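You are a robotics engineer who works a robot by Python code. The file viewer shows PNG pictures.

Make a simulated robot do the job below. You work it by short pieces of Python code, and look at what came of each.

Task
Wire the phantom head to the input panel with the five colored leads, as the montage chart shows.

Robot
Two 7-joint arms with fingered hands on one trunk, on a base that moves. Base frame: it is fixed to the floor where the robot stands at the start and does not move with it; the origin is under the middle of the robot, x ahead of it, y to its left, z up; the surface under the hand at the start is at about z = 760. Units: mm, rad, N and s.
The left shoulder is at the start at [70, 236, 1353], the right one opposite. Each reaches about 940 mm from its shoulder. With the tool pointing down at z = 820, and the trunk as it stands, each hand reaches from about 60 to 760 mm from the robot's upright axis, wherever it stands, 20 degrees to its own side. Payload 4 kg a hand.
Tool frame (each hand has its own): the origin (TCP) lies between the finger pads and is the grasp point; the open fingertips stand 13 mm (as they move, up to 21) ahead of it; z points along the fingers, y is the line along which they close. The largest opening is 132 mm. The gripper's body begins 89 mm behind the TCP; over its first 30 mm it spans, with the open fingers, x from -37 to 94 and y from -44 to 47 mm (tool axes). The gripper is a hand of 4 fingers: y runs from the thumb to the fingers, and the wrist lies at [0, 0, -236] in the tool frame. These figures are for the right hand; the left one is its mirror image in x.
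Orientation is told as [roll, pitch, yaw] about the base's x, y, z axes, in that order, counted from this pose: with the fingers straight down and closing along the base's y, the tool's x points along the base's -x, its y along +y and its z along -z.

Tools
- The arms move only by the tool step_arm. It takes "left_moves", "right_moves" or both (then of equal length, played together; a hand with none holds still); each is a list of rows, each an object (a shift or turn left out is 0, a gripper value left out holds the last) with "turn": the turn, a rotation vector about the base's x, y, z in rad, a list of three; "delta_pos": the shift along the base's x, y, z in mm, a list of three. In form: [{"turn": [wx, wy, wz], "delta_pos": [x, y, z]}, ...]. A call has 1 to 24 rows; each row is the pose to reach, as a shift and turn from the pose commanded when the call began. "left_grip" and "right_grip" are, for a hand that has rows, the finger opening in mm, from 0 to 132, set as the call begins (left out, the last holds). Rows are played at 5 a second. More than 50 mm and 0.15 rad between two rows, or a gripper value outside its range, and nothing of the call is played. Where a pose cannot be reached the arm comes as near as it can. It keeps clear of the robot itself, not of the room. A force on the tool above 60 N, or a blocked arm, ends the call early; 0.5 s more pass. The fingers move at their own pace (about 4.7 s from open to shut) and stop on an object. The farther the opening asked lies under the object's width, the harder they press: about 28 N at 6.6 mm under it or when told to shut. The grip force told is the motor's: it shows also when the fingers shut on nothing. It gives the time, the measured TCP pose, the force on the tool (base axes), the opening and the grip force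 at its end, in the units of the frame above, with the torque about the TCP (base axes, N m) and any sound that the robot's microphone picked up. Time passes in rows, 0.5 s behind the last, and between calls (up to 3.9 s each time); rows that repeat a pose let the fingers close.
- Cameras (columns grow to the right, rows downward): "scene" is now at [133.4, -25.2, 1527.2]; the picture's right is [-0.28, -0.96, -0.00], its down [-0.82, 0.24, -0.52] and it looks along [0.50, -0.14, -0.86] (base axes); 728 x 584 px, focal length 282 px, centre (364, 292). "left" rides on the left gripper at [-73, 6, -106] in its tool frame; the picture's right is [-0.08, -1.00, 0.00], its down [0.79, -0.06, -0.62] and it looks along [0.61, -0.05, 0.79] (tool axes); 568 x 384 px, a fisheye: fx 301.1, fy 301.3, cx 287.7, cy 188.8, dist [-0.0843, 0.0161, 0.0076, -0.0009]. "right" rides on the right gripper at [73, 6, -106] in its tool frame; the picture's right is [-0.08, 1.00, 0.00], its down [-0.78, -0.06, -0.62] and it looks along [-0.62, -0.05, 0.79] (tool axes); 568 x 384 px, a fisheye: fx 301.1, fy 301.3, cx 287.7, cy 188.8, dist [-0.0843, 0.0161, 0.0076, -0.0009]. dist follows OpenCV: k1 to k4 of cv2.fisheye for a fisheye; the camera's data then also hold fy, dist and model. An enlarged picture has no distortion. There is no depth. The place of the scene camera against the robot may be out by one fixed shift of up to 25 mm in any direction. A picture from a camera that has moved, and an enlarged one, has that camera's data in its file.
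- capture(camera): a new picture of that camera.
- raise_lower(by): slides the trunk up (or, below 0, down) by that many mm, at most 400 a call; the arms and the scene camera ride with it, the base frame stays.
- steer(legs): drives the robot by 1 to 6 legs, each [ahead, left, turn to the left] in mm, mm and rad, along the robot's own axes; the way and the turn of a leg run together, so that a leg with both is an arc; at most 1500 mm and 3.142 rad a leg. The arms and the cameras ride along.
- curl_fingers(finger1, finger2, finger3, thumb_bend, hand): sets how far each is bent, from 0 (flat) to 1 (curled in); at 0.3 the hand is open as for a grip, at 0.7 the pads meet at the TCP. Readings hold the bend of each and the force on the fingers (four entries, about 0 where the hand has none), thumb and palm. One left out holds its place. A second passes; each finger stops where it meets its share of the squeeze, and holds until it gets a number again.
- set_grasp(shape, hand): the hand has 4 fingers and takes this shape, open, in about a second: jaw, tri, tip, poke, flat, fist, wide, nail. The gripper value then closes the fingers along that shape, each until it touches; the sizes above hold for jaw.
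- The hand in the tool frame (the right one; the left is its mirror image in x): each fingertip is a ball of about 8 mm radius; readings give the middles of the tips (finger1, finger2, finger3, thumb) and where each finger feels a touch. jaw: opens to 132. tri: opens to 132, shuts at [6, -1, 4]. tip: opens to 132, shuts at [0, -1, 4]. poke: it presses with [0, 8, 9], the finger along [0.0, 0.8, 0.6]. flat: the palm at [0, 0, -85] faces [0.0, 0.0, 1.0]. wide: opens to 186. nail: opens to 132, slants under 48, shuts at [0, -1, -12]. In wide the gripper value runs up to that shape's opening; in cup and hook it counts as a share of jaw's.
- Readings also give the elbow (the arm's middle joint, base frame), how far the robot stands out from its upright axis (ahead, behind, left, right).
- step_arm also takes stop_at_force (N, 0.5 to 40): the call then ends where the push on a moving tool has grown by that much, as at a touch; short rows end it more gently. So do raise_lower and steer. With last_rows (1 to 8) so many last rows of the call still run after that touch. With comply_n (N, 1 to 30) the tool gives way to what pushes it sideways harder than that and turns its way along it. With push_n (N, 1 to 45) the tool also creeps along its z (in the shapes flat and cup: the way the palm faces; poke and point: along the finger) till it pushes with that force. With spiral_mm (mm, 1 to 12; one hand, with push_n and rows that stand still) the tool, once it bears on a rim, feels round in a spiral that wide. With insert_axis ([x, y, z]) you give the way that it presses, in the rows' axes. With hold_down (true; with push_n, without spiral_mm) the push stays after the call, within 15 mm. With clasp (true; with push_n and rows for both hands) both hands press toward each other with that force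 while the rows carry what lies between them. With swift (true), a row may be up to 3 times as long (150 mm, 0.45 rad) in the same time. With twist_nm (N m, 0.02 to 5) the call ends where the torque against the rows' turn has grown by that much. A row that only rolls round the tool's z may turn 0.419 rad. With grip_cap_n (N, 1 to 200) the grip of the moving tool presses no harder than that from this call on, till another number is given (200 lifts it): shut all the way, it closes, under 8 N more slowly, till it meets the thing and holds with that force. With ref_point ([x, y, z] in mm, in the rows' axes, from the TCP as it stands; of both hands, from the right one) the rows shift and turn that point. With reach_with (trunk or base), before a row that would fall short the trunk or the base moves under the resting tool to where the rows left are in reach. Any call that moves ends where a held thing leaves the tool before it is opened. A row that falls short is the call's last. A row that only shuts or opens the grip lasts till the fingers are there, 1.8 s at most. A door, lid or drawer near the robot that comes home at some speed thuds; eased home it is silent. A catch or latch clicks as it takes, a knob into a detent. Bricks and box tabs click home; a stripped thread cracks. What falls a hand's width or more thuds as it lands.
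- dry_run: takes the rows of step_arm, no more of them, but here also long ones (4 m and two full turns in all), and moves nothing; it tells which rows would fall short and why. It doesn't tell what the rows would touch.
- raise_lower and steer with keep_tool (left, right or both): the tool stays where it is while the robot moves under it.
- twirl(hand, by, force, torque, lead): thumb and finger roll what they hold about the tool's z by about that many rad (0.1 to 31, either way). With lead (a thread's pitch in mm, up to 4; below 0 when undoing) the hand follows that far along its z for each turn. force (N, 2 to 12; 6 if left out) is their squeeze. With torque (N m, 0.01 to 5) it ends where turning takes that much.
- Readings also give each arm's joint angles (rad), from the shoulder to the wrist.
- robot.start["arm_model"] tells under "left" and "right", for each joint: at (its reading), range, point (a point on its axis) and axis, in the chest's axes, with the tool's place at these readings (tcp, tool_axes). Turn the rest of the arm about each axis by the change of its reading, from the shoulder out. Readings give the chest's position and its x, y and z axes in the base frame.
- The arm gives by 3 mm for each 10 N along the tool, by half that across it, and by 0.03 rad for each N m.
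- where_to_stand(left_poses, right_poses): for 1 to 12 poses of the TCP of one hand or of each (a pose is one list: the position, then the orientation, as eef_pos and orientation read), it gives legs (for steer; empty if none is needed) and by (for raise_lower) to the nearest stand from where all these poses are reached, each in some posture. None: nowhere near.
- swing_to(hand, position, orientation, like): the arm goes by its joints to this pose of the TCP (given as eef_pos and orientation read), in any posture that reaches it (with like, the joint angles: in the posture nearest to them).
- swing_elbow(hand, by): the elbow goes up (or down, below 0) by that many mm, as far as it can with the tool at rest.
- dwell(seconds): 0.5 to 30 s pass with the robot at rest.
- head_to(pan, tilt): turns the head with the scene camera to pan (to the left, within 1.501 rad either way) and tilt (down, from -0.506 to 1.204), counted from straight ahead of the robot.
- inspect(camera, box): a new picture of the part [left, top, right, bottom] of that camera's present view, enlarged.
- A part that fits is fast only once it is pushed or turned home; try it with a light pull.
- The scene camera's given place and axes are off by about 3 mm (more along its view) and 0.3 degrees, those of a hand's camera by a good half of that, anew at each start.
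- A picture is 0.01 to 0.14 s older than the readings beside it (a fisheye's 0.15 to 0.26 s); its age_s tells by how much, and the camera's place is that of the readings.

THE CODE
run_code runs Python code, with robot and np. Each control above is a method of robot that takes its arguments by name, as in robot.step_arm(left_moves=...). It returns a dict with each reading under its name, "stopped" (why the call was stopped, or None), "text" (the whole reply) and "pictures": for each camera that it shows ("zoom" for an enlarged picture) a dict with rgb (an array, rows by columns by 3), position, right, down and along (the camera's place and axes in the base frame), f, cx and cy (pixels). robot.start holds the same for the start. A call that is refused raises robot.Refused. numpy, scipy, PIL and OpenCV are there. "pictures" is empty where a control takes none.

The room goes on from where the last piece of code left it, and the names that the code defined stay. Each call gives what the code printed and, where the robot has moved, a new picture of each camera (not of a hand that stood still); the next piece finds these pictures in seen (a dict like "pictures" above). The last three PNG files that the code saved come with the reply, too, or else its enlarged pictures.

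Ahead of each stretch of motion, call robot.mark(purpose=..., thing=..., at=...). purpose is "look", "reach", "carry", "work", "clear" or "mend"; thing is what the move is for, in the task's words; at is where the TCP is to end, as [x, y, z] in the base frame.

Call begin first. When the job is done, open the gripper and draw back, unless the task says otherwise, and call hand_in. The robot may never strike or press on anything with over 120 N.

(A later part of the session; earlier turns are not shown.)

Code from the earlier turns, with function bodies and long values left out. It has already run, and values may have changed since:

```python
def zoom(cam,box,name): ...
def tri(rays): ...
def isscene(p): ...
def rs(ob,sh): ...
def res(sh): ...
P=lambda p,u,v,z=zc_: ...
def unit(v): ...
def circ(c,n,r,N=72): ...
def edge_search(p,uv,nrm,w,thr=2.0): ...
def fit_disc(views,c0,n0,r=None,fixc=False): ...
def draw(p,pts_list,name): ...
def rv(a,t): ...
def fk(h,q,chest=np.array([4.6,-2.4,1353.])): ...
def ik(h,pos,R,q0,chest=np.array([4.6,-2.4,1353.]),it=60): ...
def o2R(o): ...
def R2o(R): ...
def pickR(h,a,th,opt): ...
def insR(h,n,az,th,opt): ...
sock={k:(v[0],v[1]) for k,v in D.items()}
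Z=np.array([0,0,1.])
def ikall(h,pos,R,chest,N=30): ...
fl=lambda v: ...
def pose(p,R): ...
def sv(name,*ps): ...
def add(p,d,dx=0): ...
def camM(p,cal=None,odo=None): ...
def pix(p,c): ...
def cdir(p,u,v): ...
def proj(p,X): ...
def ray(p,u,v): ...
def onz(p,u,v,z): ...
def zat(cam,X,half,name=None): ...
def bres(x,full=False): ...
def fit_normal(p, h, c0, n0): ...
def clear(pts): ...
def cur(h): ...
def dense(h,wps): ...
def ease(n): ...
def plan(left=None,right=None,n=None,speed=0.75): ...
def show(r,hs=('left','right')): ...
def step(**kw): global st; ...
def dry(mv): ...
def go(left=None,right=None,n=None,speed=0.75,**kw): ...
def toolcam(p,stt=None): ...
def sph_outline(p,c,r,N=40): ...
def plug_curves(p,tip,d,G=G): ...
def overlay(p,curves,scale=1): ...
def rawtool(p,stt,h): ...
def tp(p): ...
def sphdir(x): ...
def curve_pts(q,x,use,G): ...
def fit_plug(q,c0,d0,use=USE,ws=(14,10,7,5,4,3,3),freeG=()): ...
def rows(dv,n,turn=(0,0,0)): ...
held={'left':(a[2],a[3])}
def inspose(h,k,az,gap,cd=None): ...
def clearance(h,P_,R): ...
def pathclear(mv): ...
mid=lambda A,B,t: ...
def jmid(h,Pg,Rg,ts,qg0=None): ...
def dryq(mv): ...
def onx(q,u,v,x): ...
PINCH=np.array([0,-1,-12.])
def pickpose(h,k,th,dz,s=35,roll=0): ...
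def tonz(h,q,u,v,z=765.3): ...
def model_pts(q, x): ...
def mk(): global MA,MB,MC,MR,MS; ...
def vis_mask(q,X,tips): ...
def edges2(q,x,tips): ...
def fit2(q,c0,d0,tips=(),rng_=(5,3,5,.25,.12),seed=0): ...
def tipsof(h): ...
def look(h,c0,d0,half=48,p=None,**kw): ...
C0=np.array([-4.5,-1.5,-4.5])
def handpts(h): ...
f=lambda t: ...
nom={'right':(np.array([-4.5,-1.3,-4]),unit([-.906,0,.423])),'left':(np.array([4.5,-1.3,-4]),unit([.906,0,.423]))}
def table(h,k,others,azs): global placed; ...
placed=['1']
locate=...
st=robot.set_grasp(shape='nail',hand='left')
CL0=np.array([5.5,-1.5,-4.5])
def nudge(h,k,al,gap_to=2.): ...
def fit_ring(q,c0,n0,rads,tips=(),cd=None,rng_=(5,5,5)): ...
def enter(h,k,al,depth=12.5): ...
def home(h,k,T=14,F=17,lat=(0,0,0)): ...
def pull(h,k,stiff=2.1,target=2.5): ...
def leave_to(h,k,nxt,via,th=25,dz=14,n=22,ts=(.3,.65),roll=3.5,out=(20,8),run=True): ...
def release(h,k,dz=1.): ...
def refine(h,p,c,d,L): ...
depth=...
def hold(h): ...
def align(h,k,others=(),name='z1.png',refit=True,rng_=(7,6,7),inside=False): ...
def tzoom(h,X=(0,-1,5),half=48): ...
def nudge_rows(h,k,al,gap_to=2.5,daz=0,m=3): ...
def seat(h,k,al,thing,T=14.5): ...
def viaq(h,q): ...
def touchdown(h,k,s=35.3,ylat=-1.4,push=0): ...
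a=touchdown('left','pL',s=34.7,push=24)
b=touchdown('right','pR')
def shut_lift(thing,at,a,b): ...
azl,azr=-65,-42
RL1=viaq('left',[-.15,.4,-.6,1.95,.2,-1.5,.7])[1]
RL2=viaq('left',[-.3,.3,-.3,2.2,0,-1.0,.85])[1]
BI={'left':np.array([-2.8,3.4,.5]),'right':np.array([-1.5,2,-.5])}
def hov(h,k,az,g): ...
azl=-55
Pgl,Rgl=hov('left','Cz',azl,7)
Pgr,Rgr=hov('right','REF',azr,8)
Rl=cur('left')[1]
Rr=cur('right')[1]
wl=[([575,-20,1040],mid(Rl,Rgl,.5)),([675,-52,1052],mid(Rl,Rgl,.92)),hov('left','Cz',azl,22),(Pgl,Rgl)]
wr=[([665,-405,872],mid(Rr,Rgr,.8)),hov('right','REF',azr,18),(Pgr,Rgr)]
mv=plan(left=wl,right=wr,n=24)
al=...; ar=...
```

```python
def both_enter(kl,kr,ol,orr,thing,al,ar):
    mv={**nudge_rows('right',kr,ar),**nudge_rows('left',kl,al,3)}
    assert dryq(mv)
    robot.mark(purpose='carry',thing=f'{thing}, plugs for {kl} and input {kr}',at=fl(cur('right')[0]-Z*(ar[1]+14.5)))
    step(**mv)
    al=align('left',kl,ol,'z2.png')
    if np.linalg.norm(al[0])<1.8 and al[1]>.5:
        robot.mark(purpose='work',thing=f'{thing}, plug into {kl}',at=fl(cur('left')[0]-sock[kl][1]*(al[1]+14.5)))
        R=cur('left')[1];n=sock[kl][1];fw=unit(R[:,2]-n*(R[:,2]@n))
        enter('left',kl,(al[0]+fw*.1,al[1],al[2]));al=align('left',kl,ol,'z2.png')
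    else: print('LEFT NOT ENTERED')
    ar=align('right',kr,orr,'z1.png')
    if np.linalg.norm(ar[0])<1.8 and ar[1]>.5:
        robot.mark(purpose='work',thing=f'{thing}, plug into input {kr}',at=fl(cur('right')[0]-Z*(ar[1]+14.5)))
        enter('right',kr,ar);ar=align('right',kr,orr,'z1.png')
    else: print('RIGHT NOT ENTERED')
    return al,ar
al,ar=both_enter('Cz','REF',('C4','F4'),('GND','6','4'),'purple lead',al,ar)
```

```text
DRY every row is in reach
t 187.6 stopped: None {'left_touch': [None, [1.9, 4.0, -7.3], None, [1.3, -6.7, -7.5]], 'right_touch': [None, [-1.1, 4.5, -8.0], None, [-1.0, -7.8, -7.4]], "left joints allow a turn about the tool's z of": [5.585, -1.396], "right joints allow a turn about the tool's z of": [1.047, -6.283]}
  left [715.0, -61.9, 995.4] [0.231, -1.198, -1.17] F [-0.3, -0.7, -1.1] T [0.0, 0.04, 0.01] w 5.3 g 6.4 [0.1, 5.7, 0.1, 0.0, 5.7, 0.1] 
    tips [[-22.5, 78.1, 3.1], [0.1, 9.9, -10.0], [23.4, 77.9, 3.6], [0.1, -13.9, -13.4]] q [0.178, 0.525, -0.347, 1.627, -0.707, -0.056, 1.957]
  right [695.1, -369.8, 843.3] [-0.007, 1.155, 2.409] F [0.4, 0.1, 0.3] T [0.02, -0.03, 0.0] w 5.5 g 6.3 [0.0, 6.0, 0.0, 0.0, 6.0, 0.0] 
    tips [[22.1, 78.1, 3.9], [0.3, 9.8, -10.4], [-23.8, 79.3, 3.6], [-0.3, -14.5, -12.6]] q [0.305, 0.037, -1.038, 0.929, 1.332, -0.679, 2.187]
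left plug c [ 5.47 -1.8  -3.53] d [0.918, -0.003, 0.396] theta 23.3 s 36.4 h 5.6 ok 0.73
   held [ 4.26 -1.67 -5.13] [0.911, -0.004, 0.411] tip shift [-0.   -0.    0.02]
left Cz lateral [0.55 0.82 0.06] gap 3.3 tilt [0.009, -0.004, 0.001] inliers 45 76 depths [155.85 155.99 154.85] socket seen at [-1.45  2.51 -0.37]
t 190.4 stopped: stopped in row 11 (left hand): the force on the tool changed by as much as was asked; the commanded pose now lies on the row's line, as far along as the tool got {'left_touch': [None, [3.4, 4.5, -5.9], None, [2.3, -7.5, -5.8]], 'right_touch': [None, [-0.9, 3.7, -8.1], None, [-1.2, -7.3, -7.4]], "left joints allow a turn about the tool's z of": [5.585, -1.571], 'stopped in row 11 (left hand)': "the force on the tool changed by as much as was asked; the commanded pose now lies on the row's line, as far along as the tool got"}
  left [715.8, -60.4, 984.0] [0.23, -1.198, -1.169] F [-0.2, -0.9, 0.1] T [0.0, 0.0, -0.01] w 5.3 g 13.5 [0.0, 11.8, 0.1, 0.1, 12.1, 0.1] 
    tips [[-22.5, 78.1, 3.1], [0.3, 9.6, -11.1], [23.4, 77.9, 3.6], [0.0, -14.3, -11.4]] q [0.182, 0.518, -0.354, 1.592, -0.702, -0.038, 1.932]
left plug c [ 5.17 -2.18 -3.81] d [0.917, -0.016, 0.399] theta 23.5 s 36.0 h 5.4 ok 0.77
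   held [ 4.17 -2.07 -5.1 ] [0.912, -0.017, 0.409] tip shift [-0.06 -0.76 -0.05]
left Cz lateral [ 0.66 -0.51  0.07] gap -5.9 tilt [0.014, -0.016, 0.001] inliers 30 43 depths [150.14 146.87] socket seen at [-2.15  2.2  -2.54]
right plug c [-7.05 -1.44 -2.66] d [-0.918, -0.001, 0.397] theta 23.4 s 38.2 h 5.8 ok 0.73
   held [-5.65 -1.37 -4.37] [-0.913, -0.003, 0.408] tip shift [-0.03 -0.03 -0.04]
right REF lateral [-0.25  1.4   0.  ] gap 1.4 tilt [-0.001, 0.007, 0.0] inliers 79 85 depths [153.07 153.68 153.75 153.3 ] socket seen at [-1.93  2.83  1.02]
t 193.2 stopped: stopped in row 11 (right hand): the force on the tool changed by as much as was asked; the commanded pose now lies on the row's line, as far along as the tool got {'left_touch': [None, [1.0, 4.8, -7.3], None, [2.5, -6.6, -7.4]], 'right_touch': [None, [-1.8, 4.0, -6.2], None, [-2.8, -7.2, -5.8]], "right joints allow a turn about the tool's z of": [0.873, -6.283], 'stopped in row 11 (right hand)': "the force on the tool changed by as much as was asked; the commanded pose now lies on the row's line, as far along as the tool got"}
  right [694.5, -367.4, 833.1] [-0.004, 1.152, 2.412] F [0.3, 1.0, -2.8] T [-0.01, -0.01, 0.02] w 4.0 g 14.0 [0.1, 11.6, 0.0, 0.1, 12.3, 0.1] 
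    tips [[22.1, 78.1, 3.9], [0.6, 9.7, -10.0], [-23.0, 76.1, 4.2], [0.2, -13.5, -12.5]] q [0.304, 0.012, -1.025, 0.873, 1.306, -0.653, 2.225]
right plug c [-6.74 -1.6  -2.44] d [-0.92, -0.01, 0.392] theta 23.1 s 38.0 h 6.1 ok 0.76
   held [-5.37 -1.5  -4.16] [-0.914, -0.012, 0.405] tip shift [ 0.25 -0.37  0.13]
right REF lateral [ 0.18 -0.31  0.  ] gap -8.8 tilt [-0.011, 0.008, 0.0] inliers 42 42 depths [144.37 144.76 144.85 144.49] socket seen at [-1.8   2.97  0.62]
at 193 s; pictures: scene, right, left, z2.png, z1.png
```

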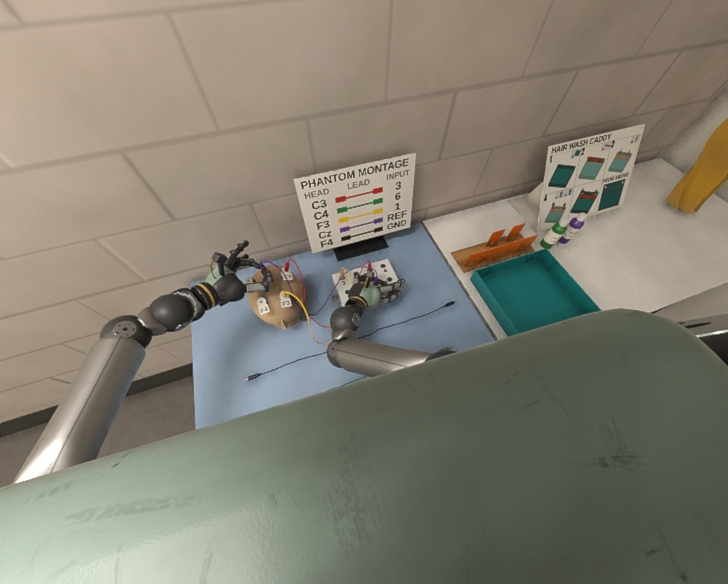

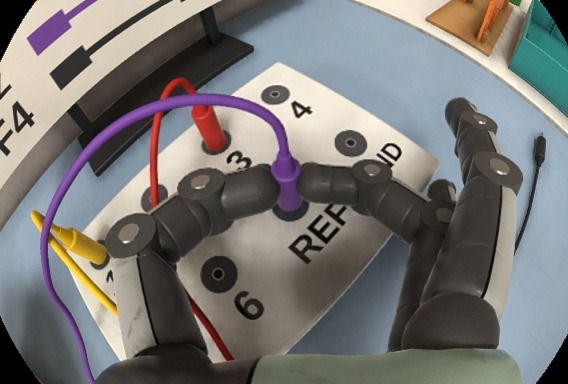

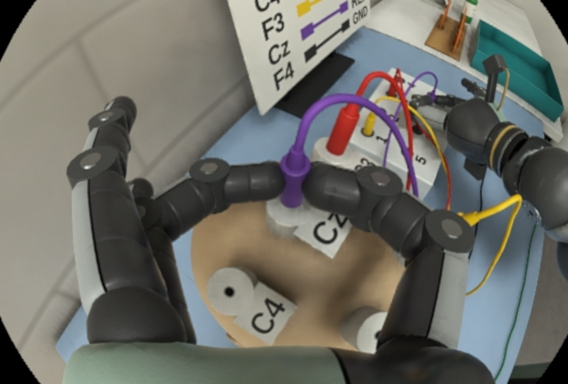

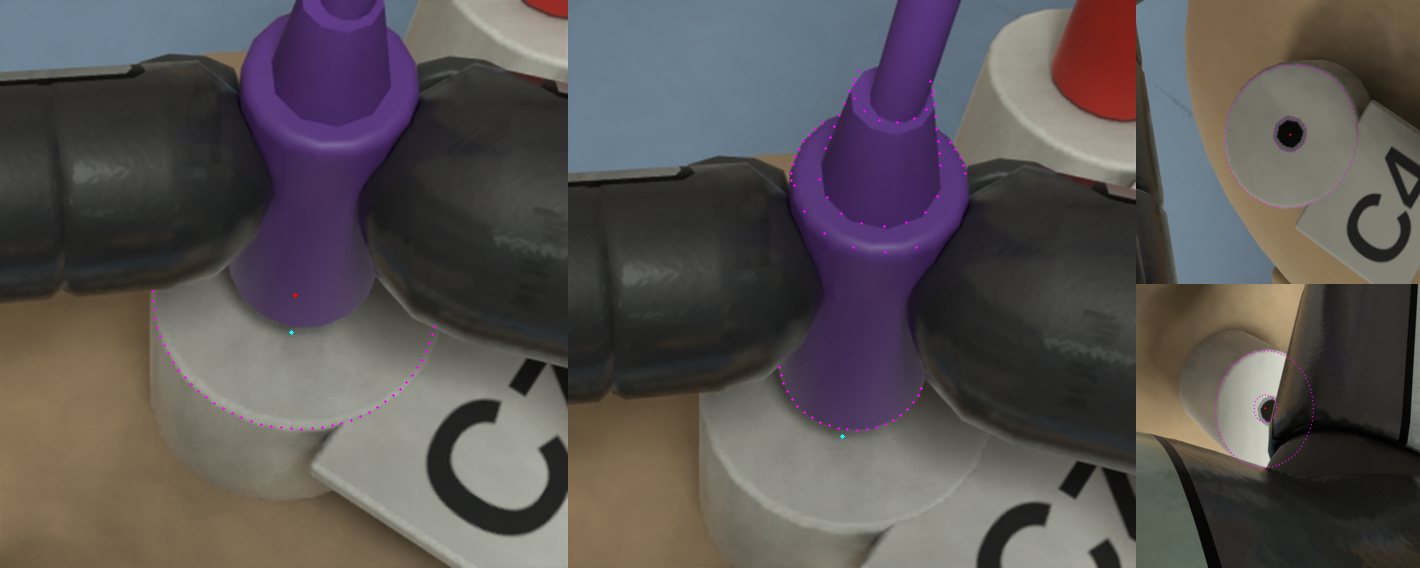

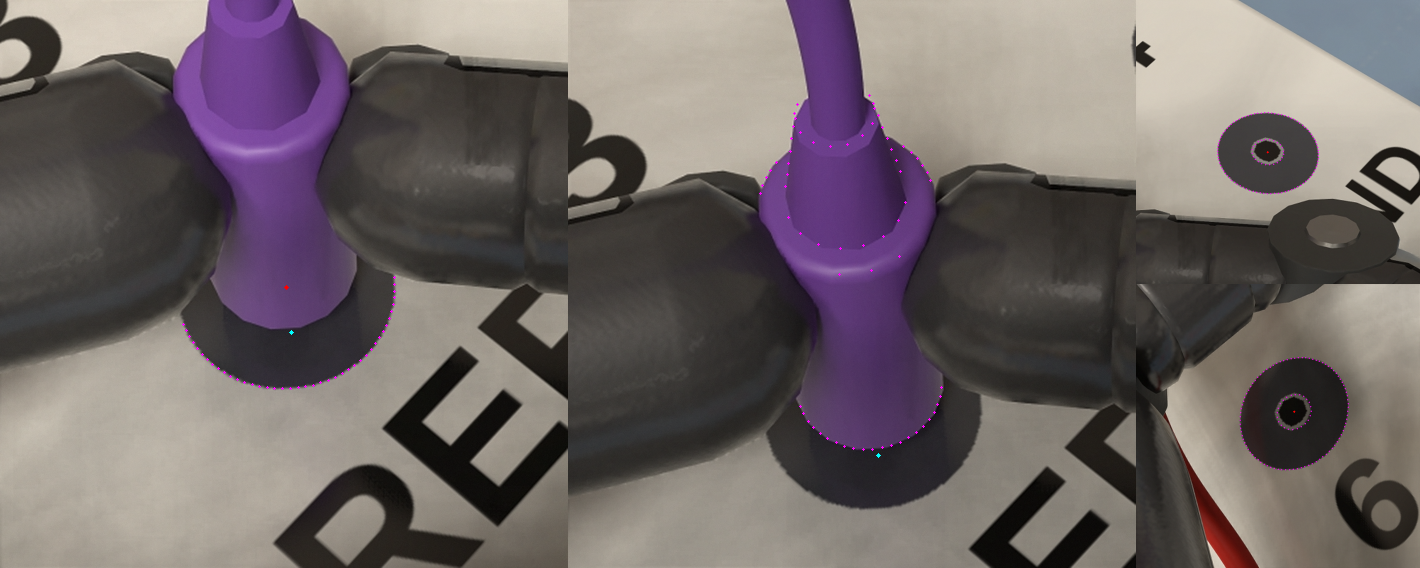

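```python
def pull(h,k,stiff=2.0,target=3.):
    n=sock[k][1];F=np.array(st[h+'_force'])@n;T=max(F,0)/2.0+target/1.7;m=max(2,int(np.ceil(T/1.6)))
    step(**{h+'_moves':rows(n*T,m)});F2=np.array(st[h+'_force'])@n;print('axial force',F,'->',F2,'over',T);return F2
okr,p1,p2=seat('right','REF',ar,'purple lead, plug into input REF',T=15.5);sv('z1.png',p1,p2)
if okr:
    placed.append('REF');robot.mark(purpose='clear',thing='purple lead, plug in input REF',at=fl(cur('right')[0]));release('right','REF',1.5)
    okl,p3,p4=seat('left','Cz',al,'purple lead, plug into Cz',T=14);sv('z2.png',p3,p4)
```

```text
t 196.2 stopped: stopped in row 12 (right hand): the force on the tool changed by as much as was asked; the commanded pose now lies on the row's line, as far along as the tool got {'left_touch': [None, [1.0, 4.1, -7.1], None, [1.2, -7.2, -7.3]], 'right_touch': [None, [-3.4, 5.4, -3.7], None, [-2.8, -6.4, -6.5]], "right joints allow a turn about the tool's z of": [0.873, -6.283], 'heard': 'snap', 'stopped in row 12 (right hand)': "the force on the tool changed by as much as was asked; the commanded pose now lies on the row's line, as far along as the tool got"}
  right [696.8, -367.4, 826.6] [-0.018, 1.159, 2.398] F [-2.8, 0.9, 3.1] T [0.04, 0.05, 0.04] w 3.9 g 21.8 [0.0, 21.6, 0.0, 0.0, 20.2, 0.0] 
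    tips [[22.1, 78.1, 3.9], [-0.6, 10.5, -9.7], [-23.0, 77.9, 4.2], [0.0, -13.0, -12.9]] q [0.311, -0.012, -1.009, 0.815, 1.283, -0.627, 2.264]
axial force 3.1
t 197.2 stopped: None {'left_touch': [None, [0.2, 3.9, -7.7], None, [2.1, -7.1, -6.6]], 'right_touch': [None, [-3.1, 4.3, -4.5], None, [-2.8, -7.2, -4.6]], "right joints allow a turn about the tool's z of": [0.873, -6.283]}
  right [694.8, -366.5, 826.9] [-0.005, 1.152, 2.416] F [-0.8, 2.2, -5.6] T [0.02, -0.04, 0.02] w 2.8 g 22.0 [0.0, 15.4, 0.0, 0.0, 16.3, 0.0] 
    tips [[22.8, 79.1, 4.7], [-0.6, 10.5, -9.7], [-22.9, 77.5, 4.2], [0.2, -13.6, -12.2]] q [0.304, 0.0, -1.011, 0.846, 1.288, -0.635, 2.241]
axial force 3.1 -> -5.6 over 3.608823529411765
t 198.3 stopped: None {'left_mean force': [-1.07, -0.27, 0.92], 'left_touch': [None, [1.6, 3.9, -7.7], None, [1.8, -7.1, -6.8]], 'right_mean force': [-0.09, -0.05, -0.65], "right joints allow a turn about the tool's z of": [0.873, -6.283]}
  right [696.8, -368.1, 827.7] [-0.004, 1.152, 2.411] F [-0.4, -1.6, -0.4] T [0.04, 0.0, 0.0] w 19.0 g 0.0 [0.0, 0.0, 0.0, 0.1, 0.1, 0.0] 
    tips [[22.6, 103.0, -11.7], [-0.1, 18.1, -9.9], [-23.9, 103.0, -13.4], [-0.6, -19.4, -12.1]] q [0.305, 0.0, -1.009, 0.841, 1.286, -0.634, 2.243]
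t 200.8 stopped: None {'left_touch': [None, [2.7, 3.7, -4.8], None, [4.2, -6.5, -5.7]], "left joints allow a turn about the tool's z of": [5.585, -1.571], 'heard': 'snap'}
  left [717.0, -60.3, 978.7] [0.246, -1.206, -1.187] F [-5.3, 1.0, 14.0] T [0.05, 0.09, 0.03] w 4.4 g 21.7 [0.0, 19.5, 0.0, 0.1, 22.4, 0.0] 
    tips [[-23.2, 78.3, 2.2], [0.3, 9.6, -11.1], [22.6, 76.4, 4.9], [0.0, -14.3, -11.4]] q [0.188, 0.508, -0.363, 1.555, -0.693, -0.016, 1.906]
axial force 14.464827766185676
t 202.5 stopped: None {'left_touch': [None, [3.4, 4.2, -5.5], None, [3.1, -6.7, -6.4]], "left joints allow a turn about the tool's z of": [5.585, -1.571]}
  left [716.1, -59.8, 978.0] [0.233, -1.198, -1.172] F [1.2, 1.3, 1.3] T [0.0, -0.02, -0.03] w 3.4 g 10.5 [0.0, 16.6, 0.0, 0.0, 15.4, 0.1] 
    tips [[-23.6, 78.2, 4.0], [0.4, 9.9, -9.3], [22.6, 76.4, 4.9], [-0.2, -13.5, -12.0]] q [0.182, 0.511, -0.36, 1.574, -0.696, -0.031, 1.916]
axial force 14.464827766185676 -> 1.1623577012451891 over 9.291237412504604
t 203.2 stopped: None {'left_touch': [None, [2.0, 4.3, -5.3], None, [2.0, -6.6, -5.9]], "left joints allow a turn about the tool's z of": [5.585, -1.571]}
  left [716.5, -60.5, 980.2] [0.224, -1.197, -1.164] F [-0.7, -0.1, -6.2] T [-0.01, -0.02, -0.02] w 4.0 g 17.6 [0.0, 9.7, 0.1, 0.0, 10.4, 0.1] 
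    tips [[-23.6, 78.2, 4.0], [0.4, 9.9, -9.3], [22.6, 76.4, 4.9], [-0.2, -13.5, -12.0]] q [0.183, 0.513, -0.358, 1.578, -0.7, -0.035, 1.922]
axial -6.094511155412358
at 203 s; pictures: scene, right, left, z1.png, z2.png
```

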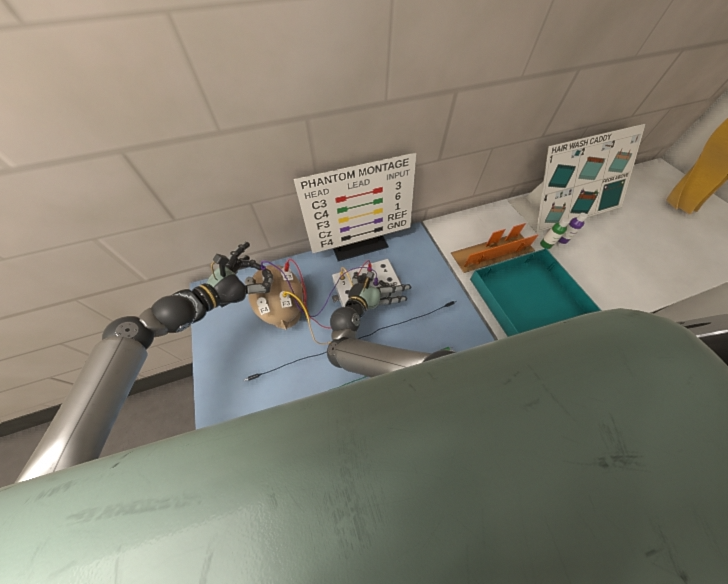

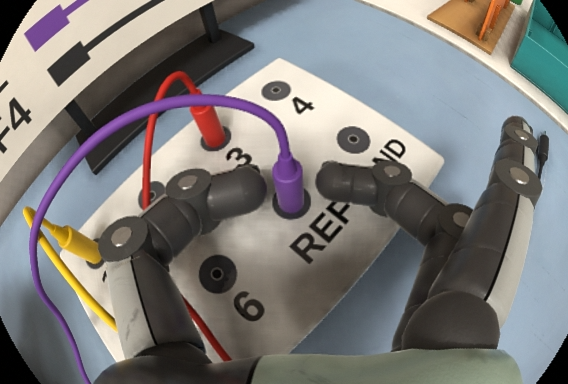

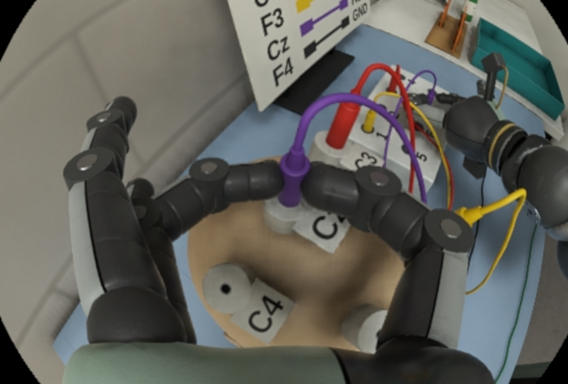

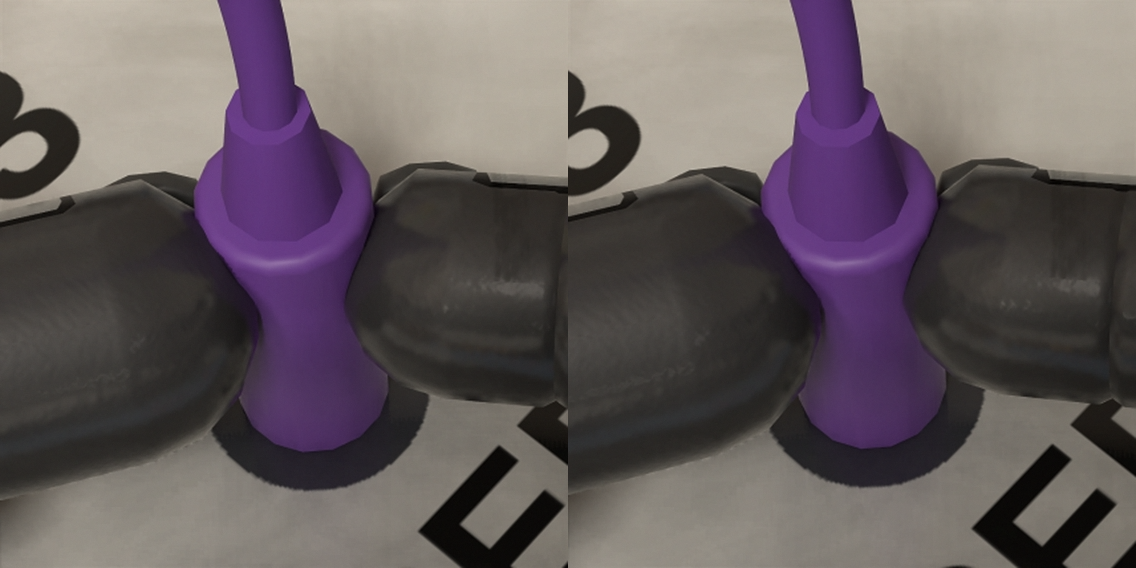

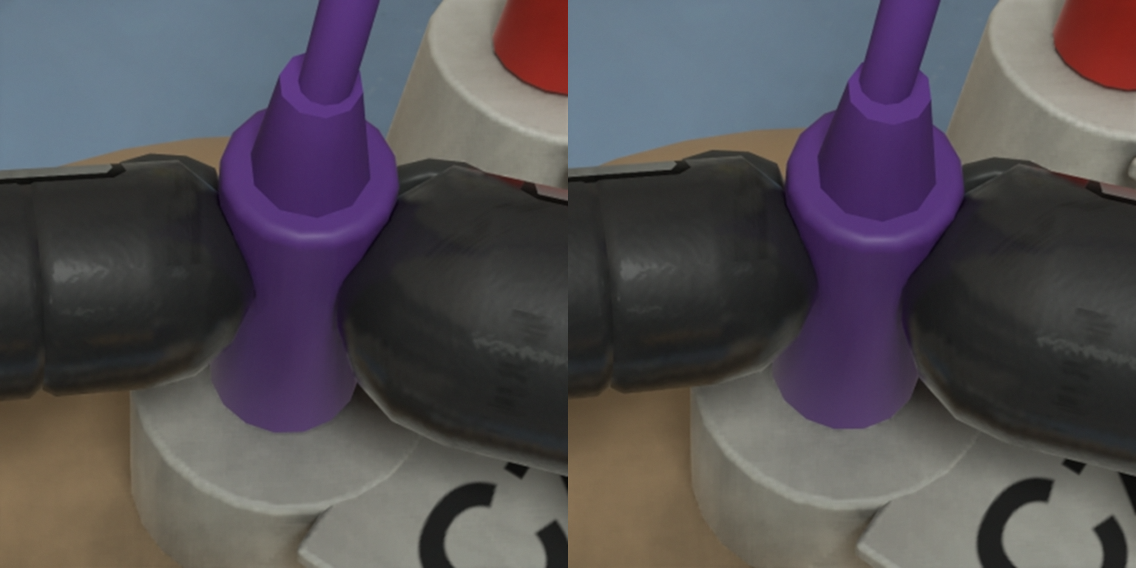

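```python
placed.append('Cz')
def outpose(h,k,o=(18,10)):
    P_,R=cur(h);nn=sock[k][1];back=-unit(R[:,2]-nn*(R[:,2]@nn));return P_+back*o[0]+nn*o[1],R
R1=viaq('left',[-.1,.35,-.3,2.0,-.1,-.55,1.1])[1];R2=viaq('left',[-.15,.4,-.6,1.95,.3,-1.35,.6])[1]
o=outpose('left','Cz')
wl=[o,([665,5,1010],mid(o[1],R1,.4)),([570,70,975],R1),([460,120,860],R2),pickpose('left','gL',25,14,roll=3.5)]
o=outpose('right','REF');Pg,Rg=pickpose('right','gR',25,14,roll=3.5)
wr=[o,([620,-375,868],mid(o[1],Rg,.15)),([500,-460,845],mid(o[1],Rg,.7)),(Pg,Rg)]
mv=plan(left=wl,right=wr,n=24);pathclear(mv)
if dryq(mv):
    robot.mark(purpose='clear',thing='purple lead, plug in Cz',at=fl(wl[1][0]));release('left','Cz',2.7);pz=tzoom('left',CL0)
    robot.mark(purpose='reach',thing='green lead, both plugs',at=fl(Pg-[0,0,15]));go(left=wl,right=wr,n=24)
    sv('z1.png',pz,locate('left','gL'),locate('right','gR'))
    sv('z3.png',zat('scene',[660,-230,860],75))
```

```text
left 24 {'head': (32, 0), 'panel': (245, 0), 'table': (2, 23), 'chart': (54, 0), 'posts': (14, 0), 'plugs': (4, 0)}
right 24 {'head': (117, 0), 'panel': (14, 0), 'table': (2, 23), 'chart': (141, 0), 'posts': (105, 0), 'plugs': (2, 0)}
DRY every row is in reach
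t 204.3 stopped: None {'left_mean force': [-0.47, 0.02, -0.95], 'right_mean force': [0.32, -0.08, 0.33], "left joints allow a turn about the tool's z of": [5.585, -1.571]}
  left [716.9, -60.5, 979.8] [0.231, -1.197, -1.173] F [0.3, -1.0, -0.5] T [0.0, -0.01, 0.02] w 17.3 g 0.1 [0.0, 0.0, 0.0, 0.0, 0.0, 0.0] 
    tips [[-22.9, 88.1, -1.3], [0.4, 17.4, -11.4], [23.6, 88.6, -1.9], [0.1, -19.9, -12.0]] q [0.183, 0.511, -0.358, 1.573, -0.696, -0.03, 1.916]
t 210.3 stopped: None {"left joints allow a turn about the tool's z of": [5.061, -3.142], "right joints allow a turn about the tool's z of": [4.189, -5.411]}
  left [408.4, 142.7, 775.3] [0.069, 0.433, -1.501] F [1.0, 0.5, -0.1] T [-0.03, 0.02, 0.03] w 19.3 g 0.0 [0.0, 0.1, 0.0, 0.1, 0.0, 0.0] 
    tips [[-22.2, 102.7, -11.9], [0.0, 18.1, -10.7], [22.5, 100.5, -10.5], [0.1, -18.3, -11.5]] q [-0.18, 0.599, -0.642, 1.827, -0.312, -1.576, 1.115]
  right [435.1, -496.7, 774.9] [0.069, -0.435, -1.563] F [-0.3, -0.9, 0.1] T [0.01, -0.01, -0.03] w 19.0 g 0.1 [0.1, 0.0, 0.0, 0.1, 0.0, 0.1] 
    tips [[22.6, 103.0, -11.7], [0.4, 17.2, -10.2], [-22.6, 103.3, -11.6], [-0.6, -19.4, -12.1]] q [-0.239, 0.62, -0.579, 1.801, 0.236, -1.464, 0.461]
left gL centre [406.31 143.2  767.32] dir [-0.05  1.   -0.01] ok 0.81 -> [406.21 144.38 765.3 ] moved [-1.88  1.39  0.18]
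right gR centre [ 433.86 -498.1   766.33] dir [ 0.04 -1.    0.  ] ok 0.84 -> [ 433.87 -498.72  765.3 ] moved [-1.34  3.12  0.19]
at 210 s; pictures: scene, right, left, z1.png, z3.png
```

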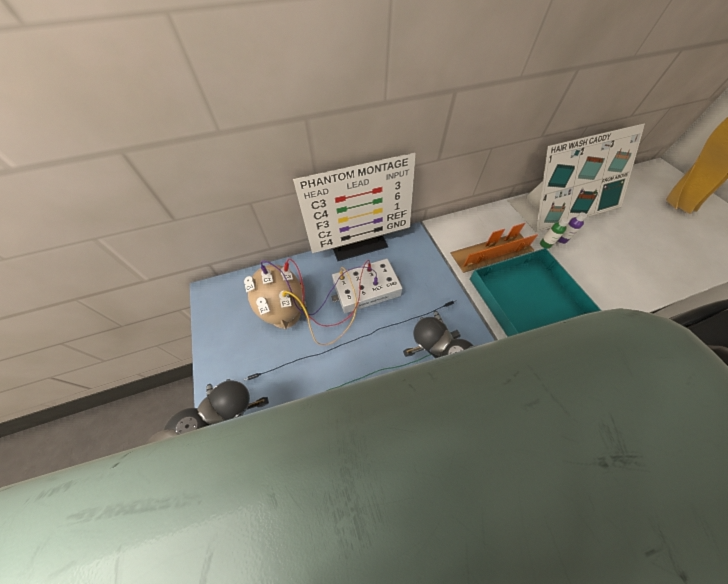

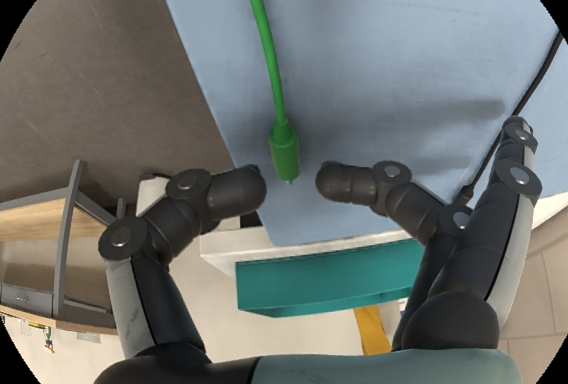

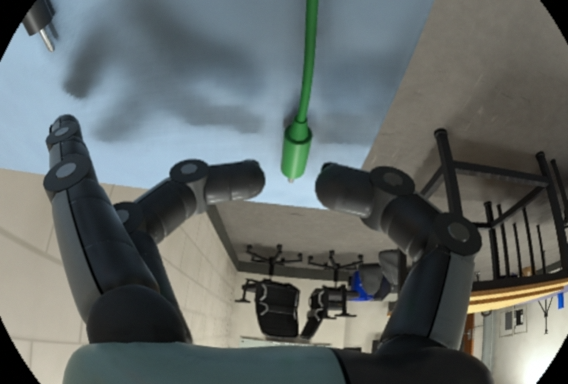

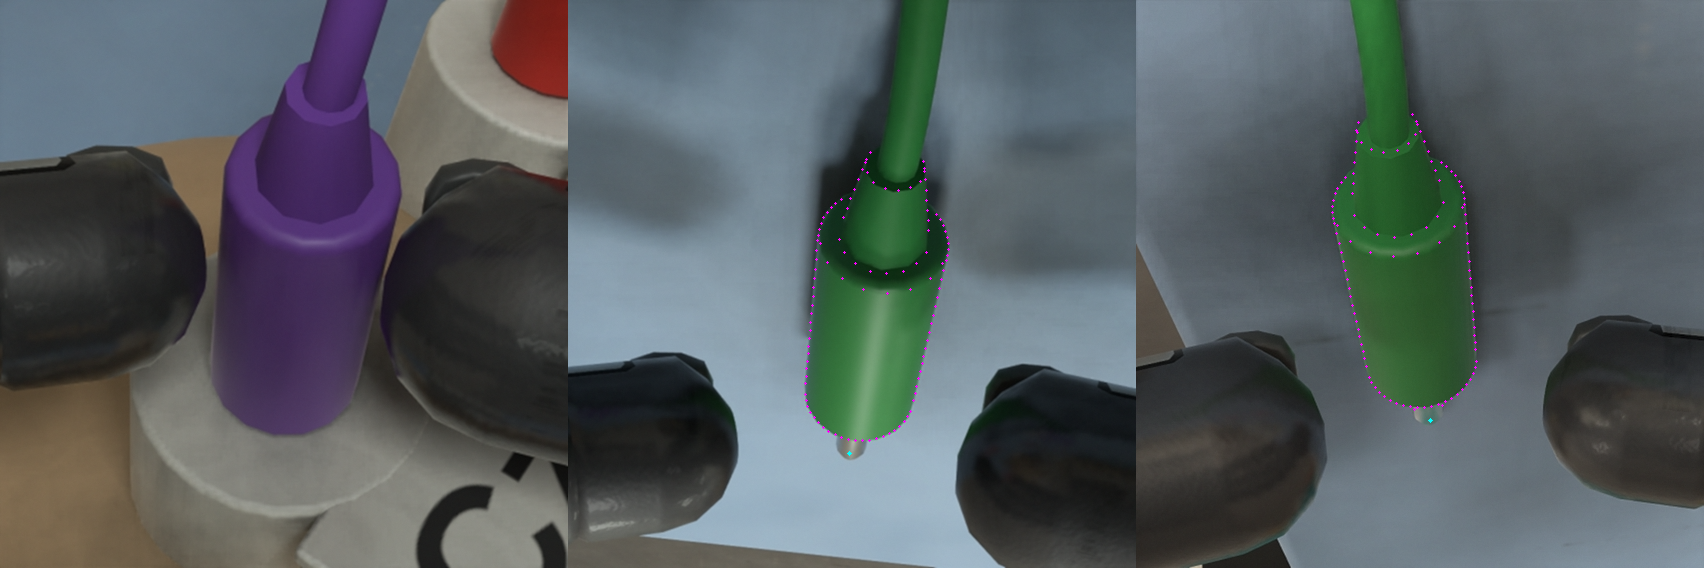

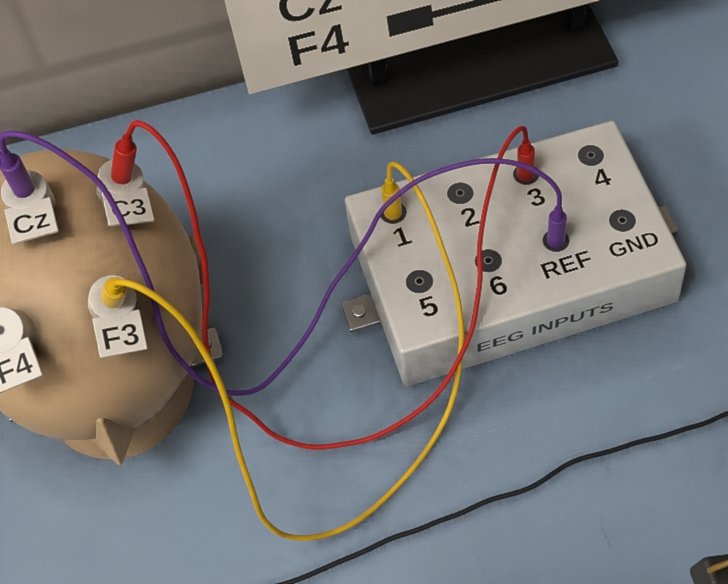

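```python
import inspect as _i
p=robot.capture(camera='scene')
from PIL import Image
Image.fromarray(p['pictures']['scene']['rgb']).save('s0.png')
zat('scene',[660,-230,860],75,'z2.png')
```

```text
at 210 s; pictures: s0.png, z2.png
```

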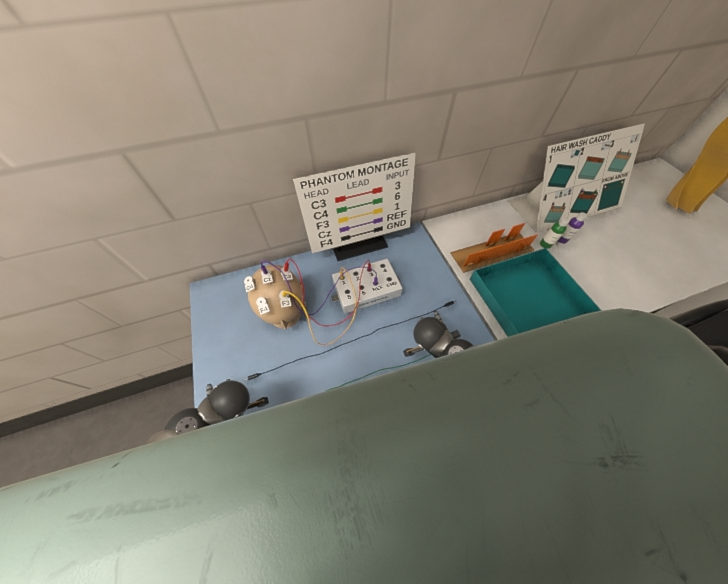

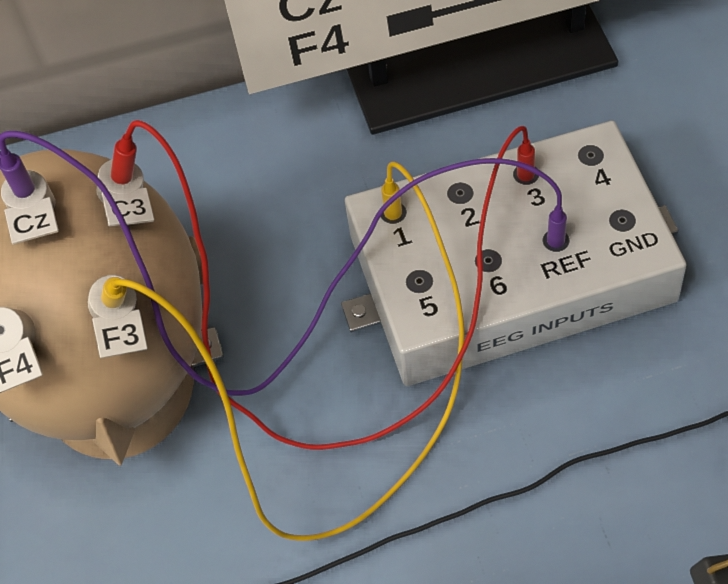

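```python
robot.mark(purpose='reach',thing='green lead, left plug',at=fl(pickpose('left','gL',25,0,roll=3.5)[0]))
a=touchdown('left','gL',s=34.7)
robot.mark(purpose='reach',thing='green lead, right plug',at=fl(pickpose('right','gR',25,0,roll=3.5)[0]))
b=touchdown('right','gR')
sv('z1.png',a[1],b[1])
```

```text
left shift [-0.01 -0.48 -0.  ] down 14.954642896267444 yaw err -0.004969832078616157
t 212.5 stopped: stopped in row 8 (left hand): the force on the tool changed by as much as was asked; the commanded pose now lies on the row's line, as far along as the tool got {'left_touch': [None, None, None, [-5.6, -21.5, -3.6]], "left joints allow a turn about the tool's z of": [5.236, -3.316], 'stopped in row 8 (left hand)': "the force on the tool changed by as much as was asked; the commanded pose now lies on the row's line, as far along as the tool got"}
  left [409.6, 140.7, 760.2] [0.069, 0.433, -1.501] F [0.5, -0.2, 0.0] T [0.0, 0.0, -0.01] w 19.3 g 0.0 [0.1, 0.0, 0.1, 0.0, 0.4, 0.1] 
    tips [[-22.2, 102.7, -11.9], [0.0, 18.1, -10.7], [22.5, 100.5, -10.5], [0.2, -18.6, -12.6]] q [-0.15, 0.6, -0.689, 1.777, -0.298, -1.541, 1.134]
left plug c [ 4.05 -1.74 -5.83] d [0.903, -0.007, 0.429] theta 25.4 s 34.3 h 3.8 ok 0.75
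right shift [-0.24  2.16 -0.  ] down 14.165366262339823 yaw err 0.002157630166094196
t 215.1 stopped: stopped in row 10 (right hand): the force on the tool changed by as much as was asked; the commanded pose now lies on the row's line, as far along as the tool got {'left_touch': [None, None, None, [-5.5, -20.7, -3.6]], "right joints allow a turn about the tool's z of": [3.665, -5.934], 'stopped in row 10 (right hand)': "the force on the tool changed by as much as was asked; the commanded pose now lies on the row's line, as far along as the tool got"}
  right [436.6, -495.8, 760.4] [0.069, -0.435, -1.563] F [0.6, 0.0, 0.0] T [0.01, 0.0, 0.01] w 19.1 g 0.1 [0.0, 0.0, 0.0, 0.0, 0.2, 0.0] 
    tips [[22.6, 103.0, -11.7], [0.4, 17.2, -10.2], [-22.6, 103.3, -11.6], [-0.6, -19.4, -12.1]] q [-0.222, 0.604, -0.604, 1.751, 0.239, -1.433, 0.469]
right plug c [-5.49 -1.84 -4.73] d [-0.9, 0.002, 0.436] theta 25.9 s 36.1 h 4.1 ok 0.84
at 215 s; pictures: scene, right, left, z1.png
```

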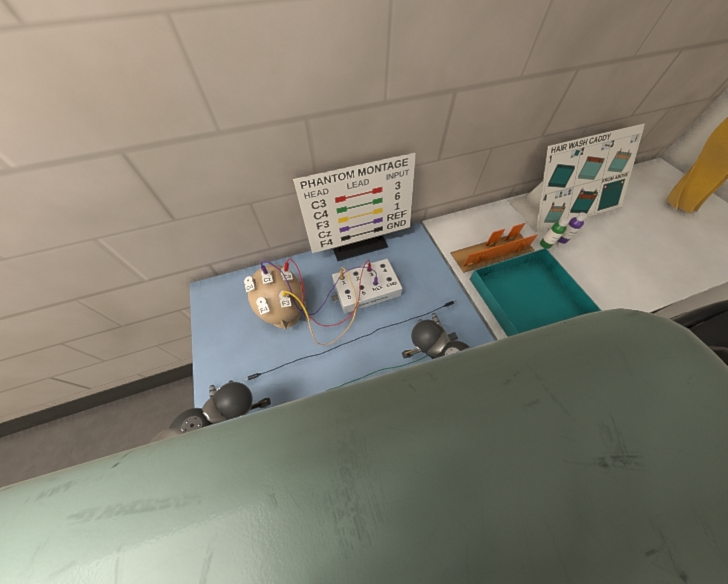

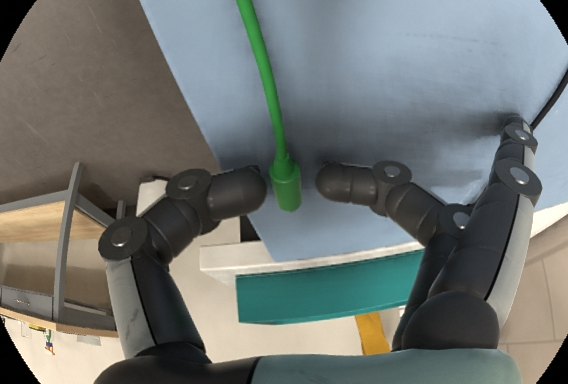

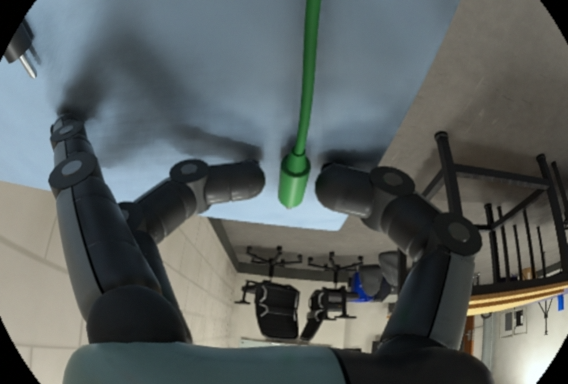

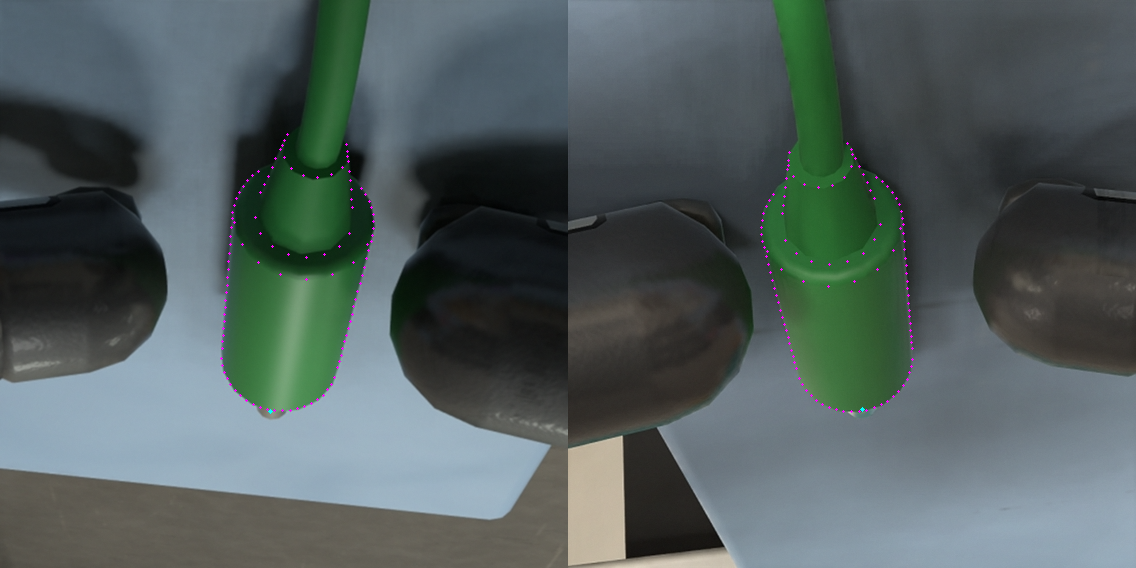

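```python
shut_lift('green lead', sock['6'][0]+[0,0,16], a, b)
```

```text
t 216.8 stopped: None {'left_touch': [[-24.9, 97.1, -2.0], [2.6, 3.8, -5.9], None, [3.3, -7.6, -5.7]], 'right_touch': [[25.7, 98.9, -4.3], [-2.3, 4.5, -6.5], None, [-2.1, -6.9, -7.4]], "left joints allow a turn about the tool's z of": [5.236, -3.316], "right joints allow a turn about the tool's z of": [3.665, -5.934]}
  left [411.7, 139.9, 761.1] [0.085, 0.426, -1.494] F [3.2, -0.9, 4.4] T [-0.09, -0.41, 0.01] w 5.3 g 14.0 [4.4, 11.4, 0.1, 0.0, 11.3, 0.0] 
    tips [[-23.6, 97.2, -7.9], [0.0, 10.8, -10.8], [23.2, 88.8, -2.3], [-0.1, -14.2, -13.2]] q [-0.143, 0.611, -0.705, 1.782, -0.291, -1.532, 1.148]
  right [437.0, -495.2, 759.5] [0.078, -0.432, -1.566] F [1.7, 0.5, 2.5] T [0.05, -0.23, 0.05] w 5.9 g 14.0 [2.6, 10.2, 0.0, 0.0, 10.4, 0.0] 
    tips [[23.4, 100.3, -10.0], [0.2, 10.5, -11.7], [-22.9, 88.7, -2.1], [1.0, -13.8, -12.8]] q [-0.22, 0.607, -0.607, 1.751, 0.243, -1.426, 0.475]
t 218.1 stopped: None {'left_touch': [None, [1.2, 3.9, -6.4], None, [1.4, -6.9, -8.7]], 'right_touch': [None, [0.4, 4.4, -7.3], None, [0.5, -6.6, -8.8]], "left joints allow a turn about the tool's z of": [4.887, -3.142], "right joints allow a turn about the tool's z of": [3.665, -5.061]}
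  left [408.3, 133.5, 785.6] [0.068, 0.433, -1.5] F [0.3, 0.0, -0.9] T [0.0, -0.02, 0.0] w 5.8 g 6.3 [0.0, 5.3, 0.0, 0.0, 5.2, 0.0] 
    tips [[-22.6, 87.7, -1.3], [0.0, 10.8, -10.8], [23.1, 77.6, 4.3], [-0.1, -14.2, -13.2]] q [-0.187, 0.585, -0.635, 1.862, -0.305, -1.614, 1.101]
  right [434.4, -488.4, 788.0] [0.07, -0.433, -1.565] F [0.4, 0.4, 0.6] T [0.0, 0.0, 0.01] w 5.5 g 6.3 [0.0, 5.1, 0.1, 0.0, 4.9, 0.1] 
    tips [[22.5, 79.1, 3.6], [0.2, 10.5, -11.7], [-23.1, 76.6, 3.3], [1.0, -13.8, -12.8]] q [-0.232, 0.635, -0.602, 1.847, 0.248, -1.506, 0.471]
left plug c [ 4.33 -1.81 -4.65] d [0.914, -0.012, 0.407] theta 24.0 s 35.0 h 5.0 ok 0.74
   held [ 3.9  -1.76 -5.22] [0.912, -0.011, 0.411] tip shift [-1.44 -0.58 -1.07]
right plug c [-7.24 -1.43 -2.34] d [-0.915, -0.008, 0.403] theta 23.8 s 38.5 h 5.9 ok 0.79
   held [-5.64 -1.31 -4.31] [-0.909, -0.008, 0.418] tip shift [-1.21 -0.05  0.04]
at 218 s; pictures: scene, right, left, z1.png
```

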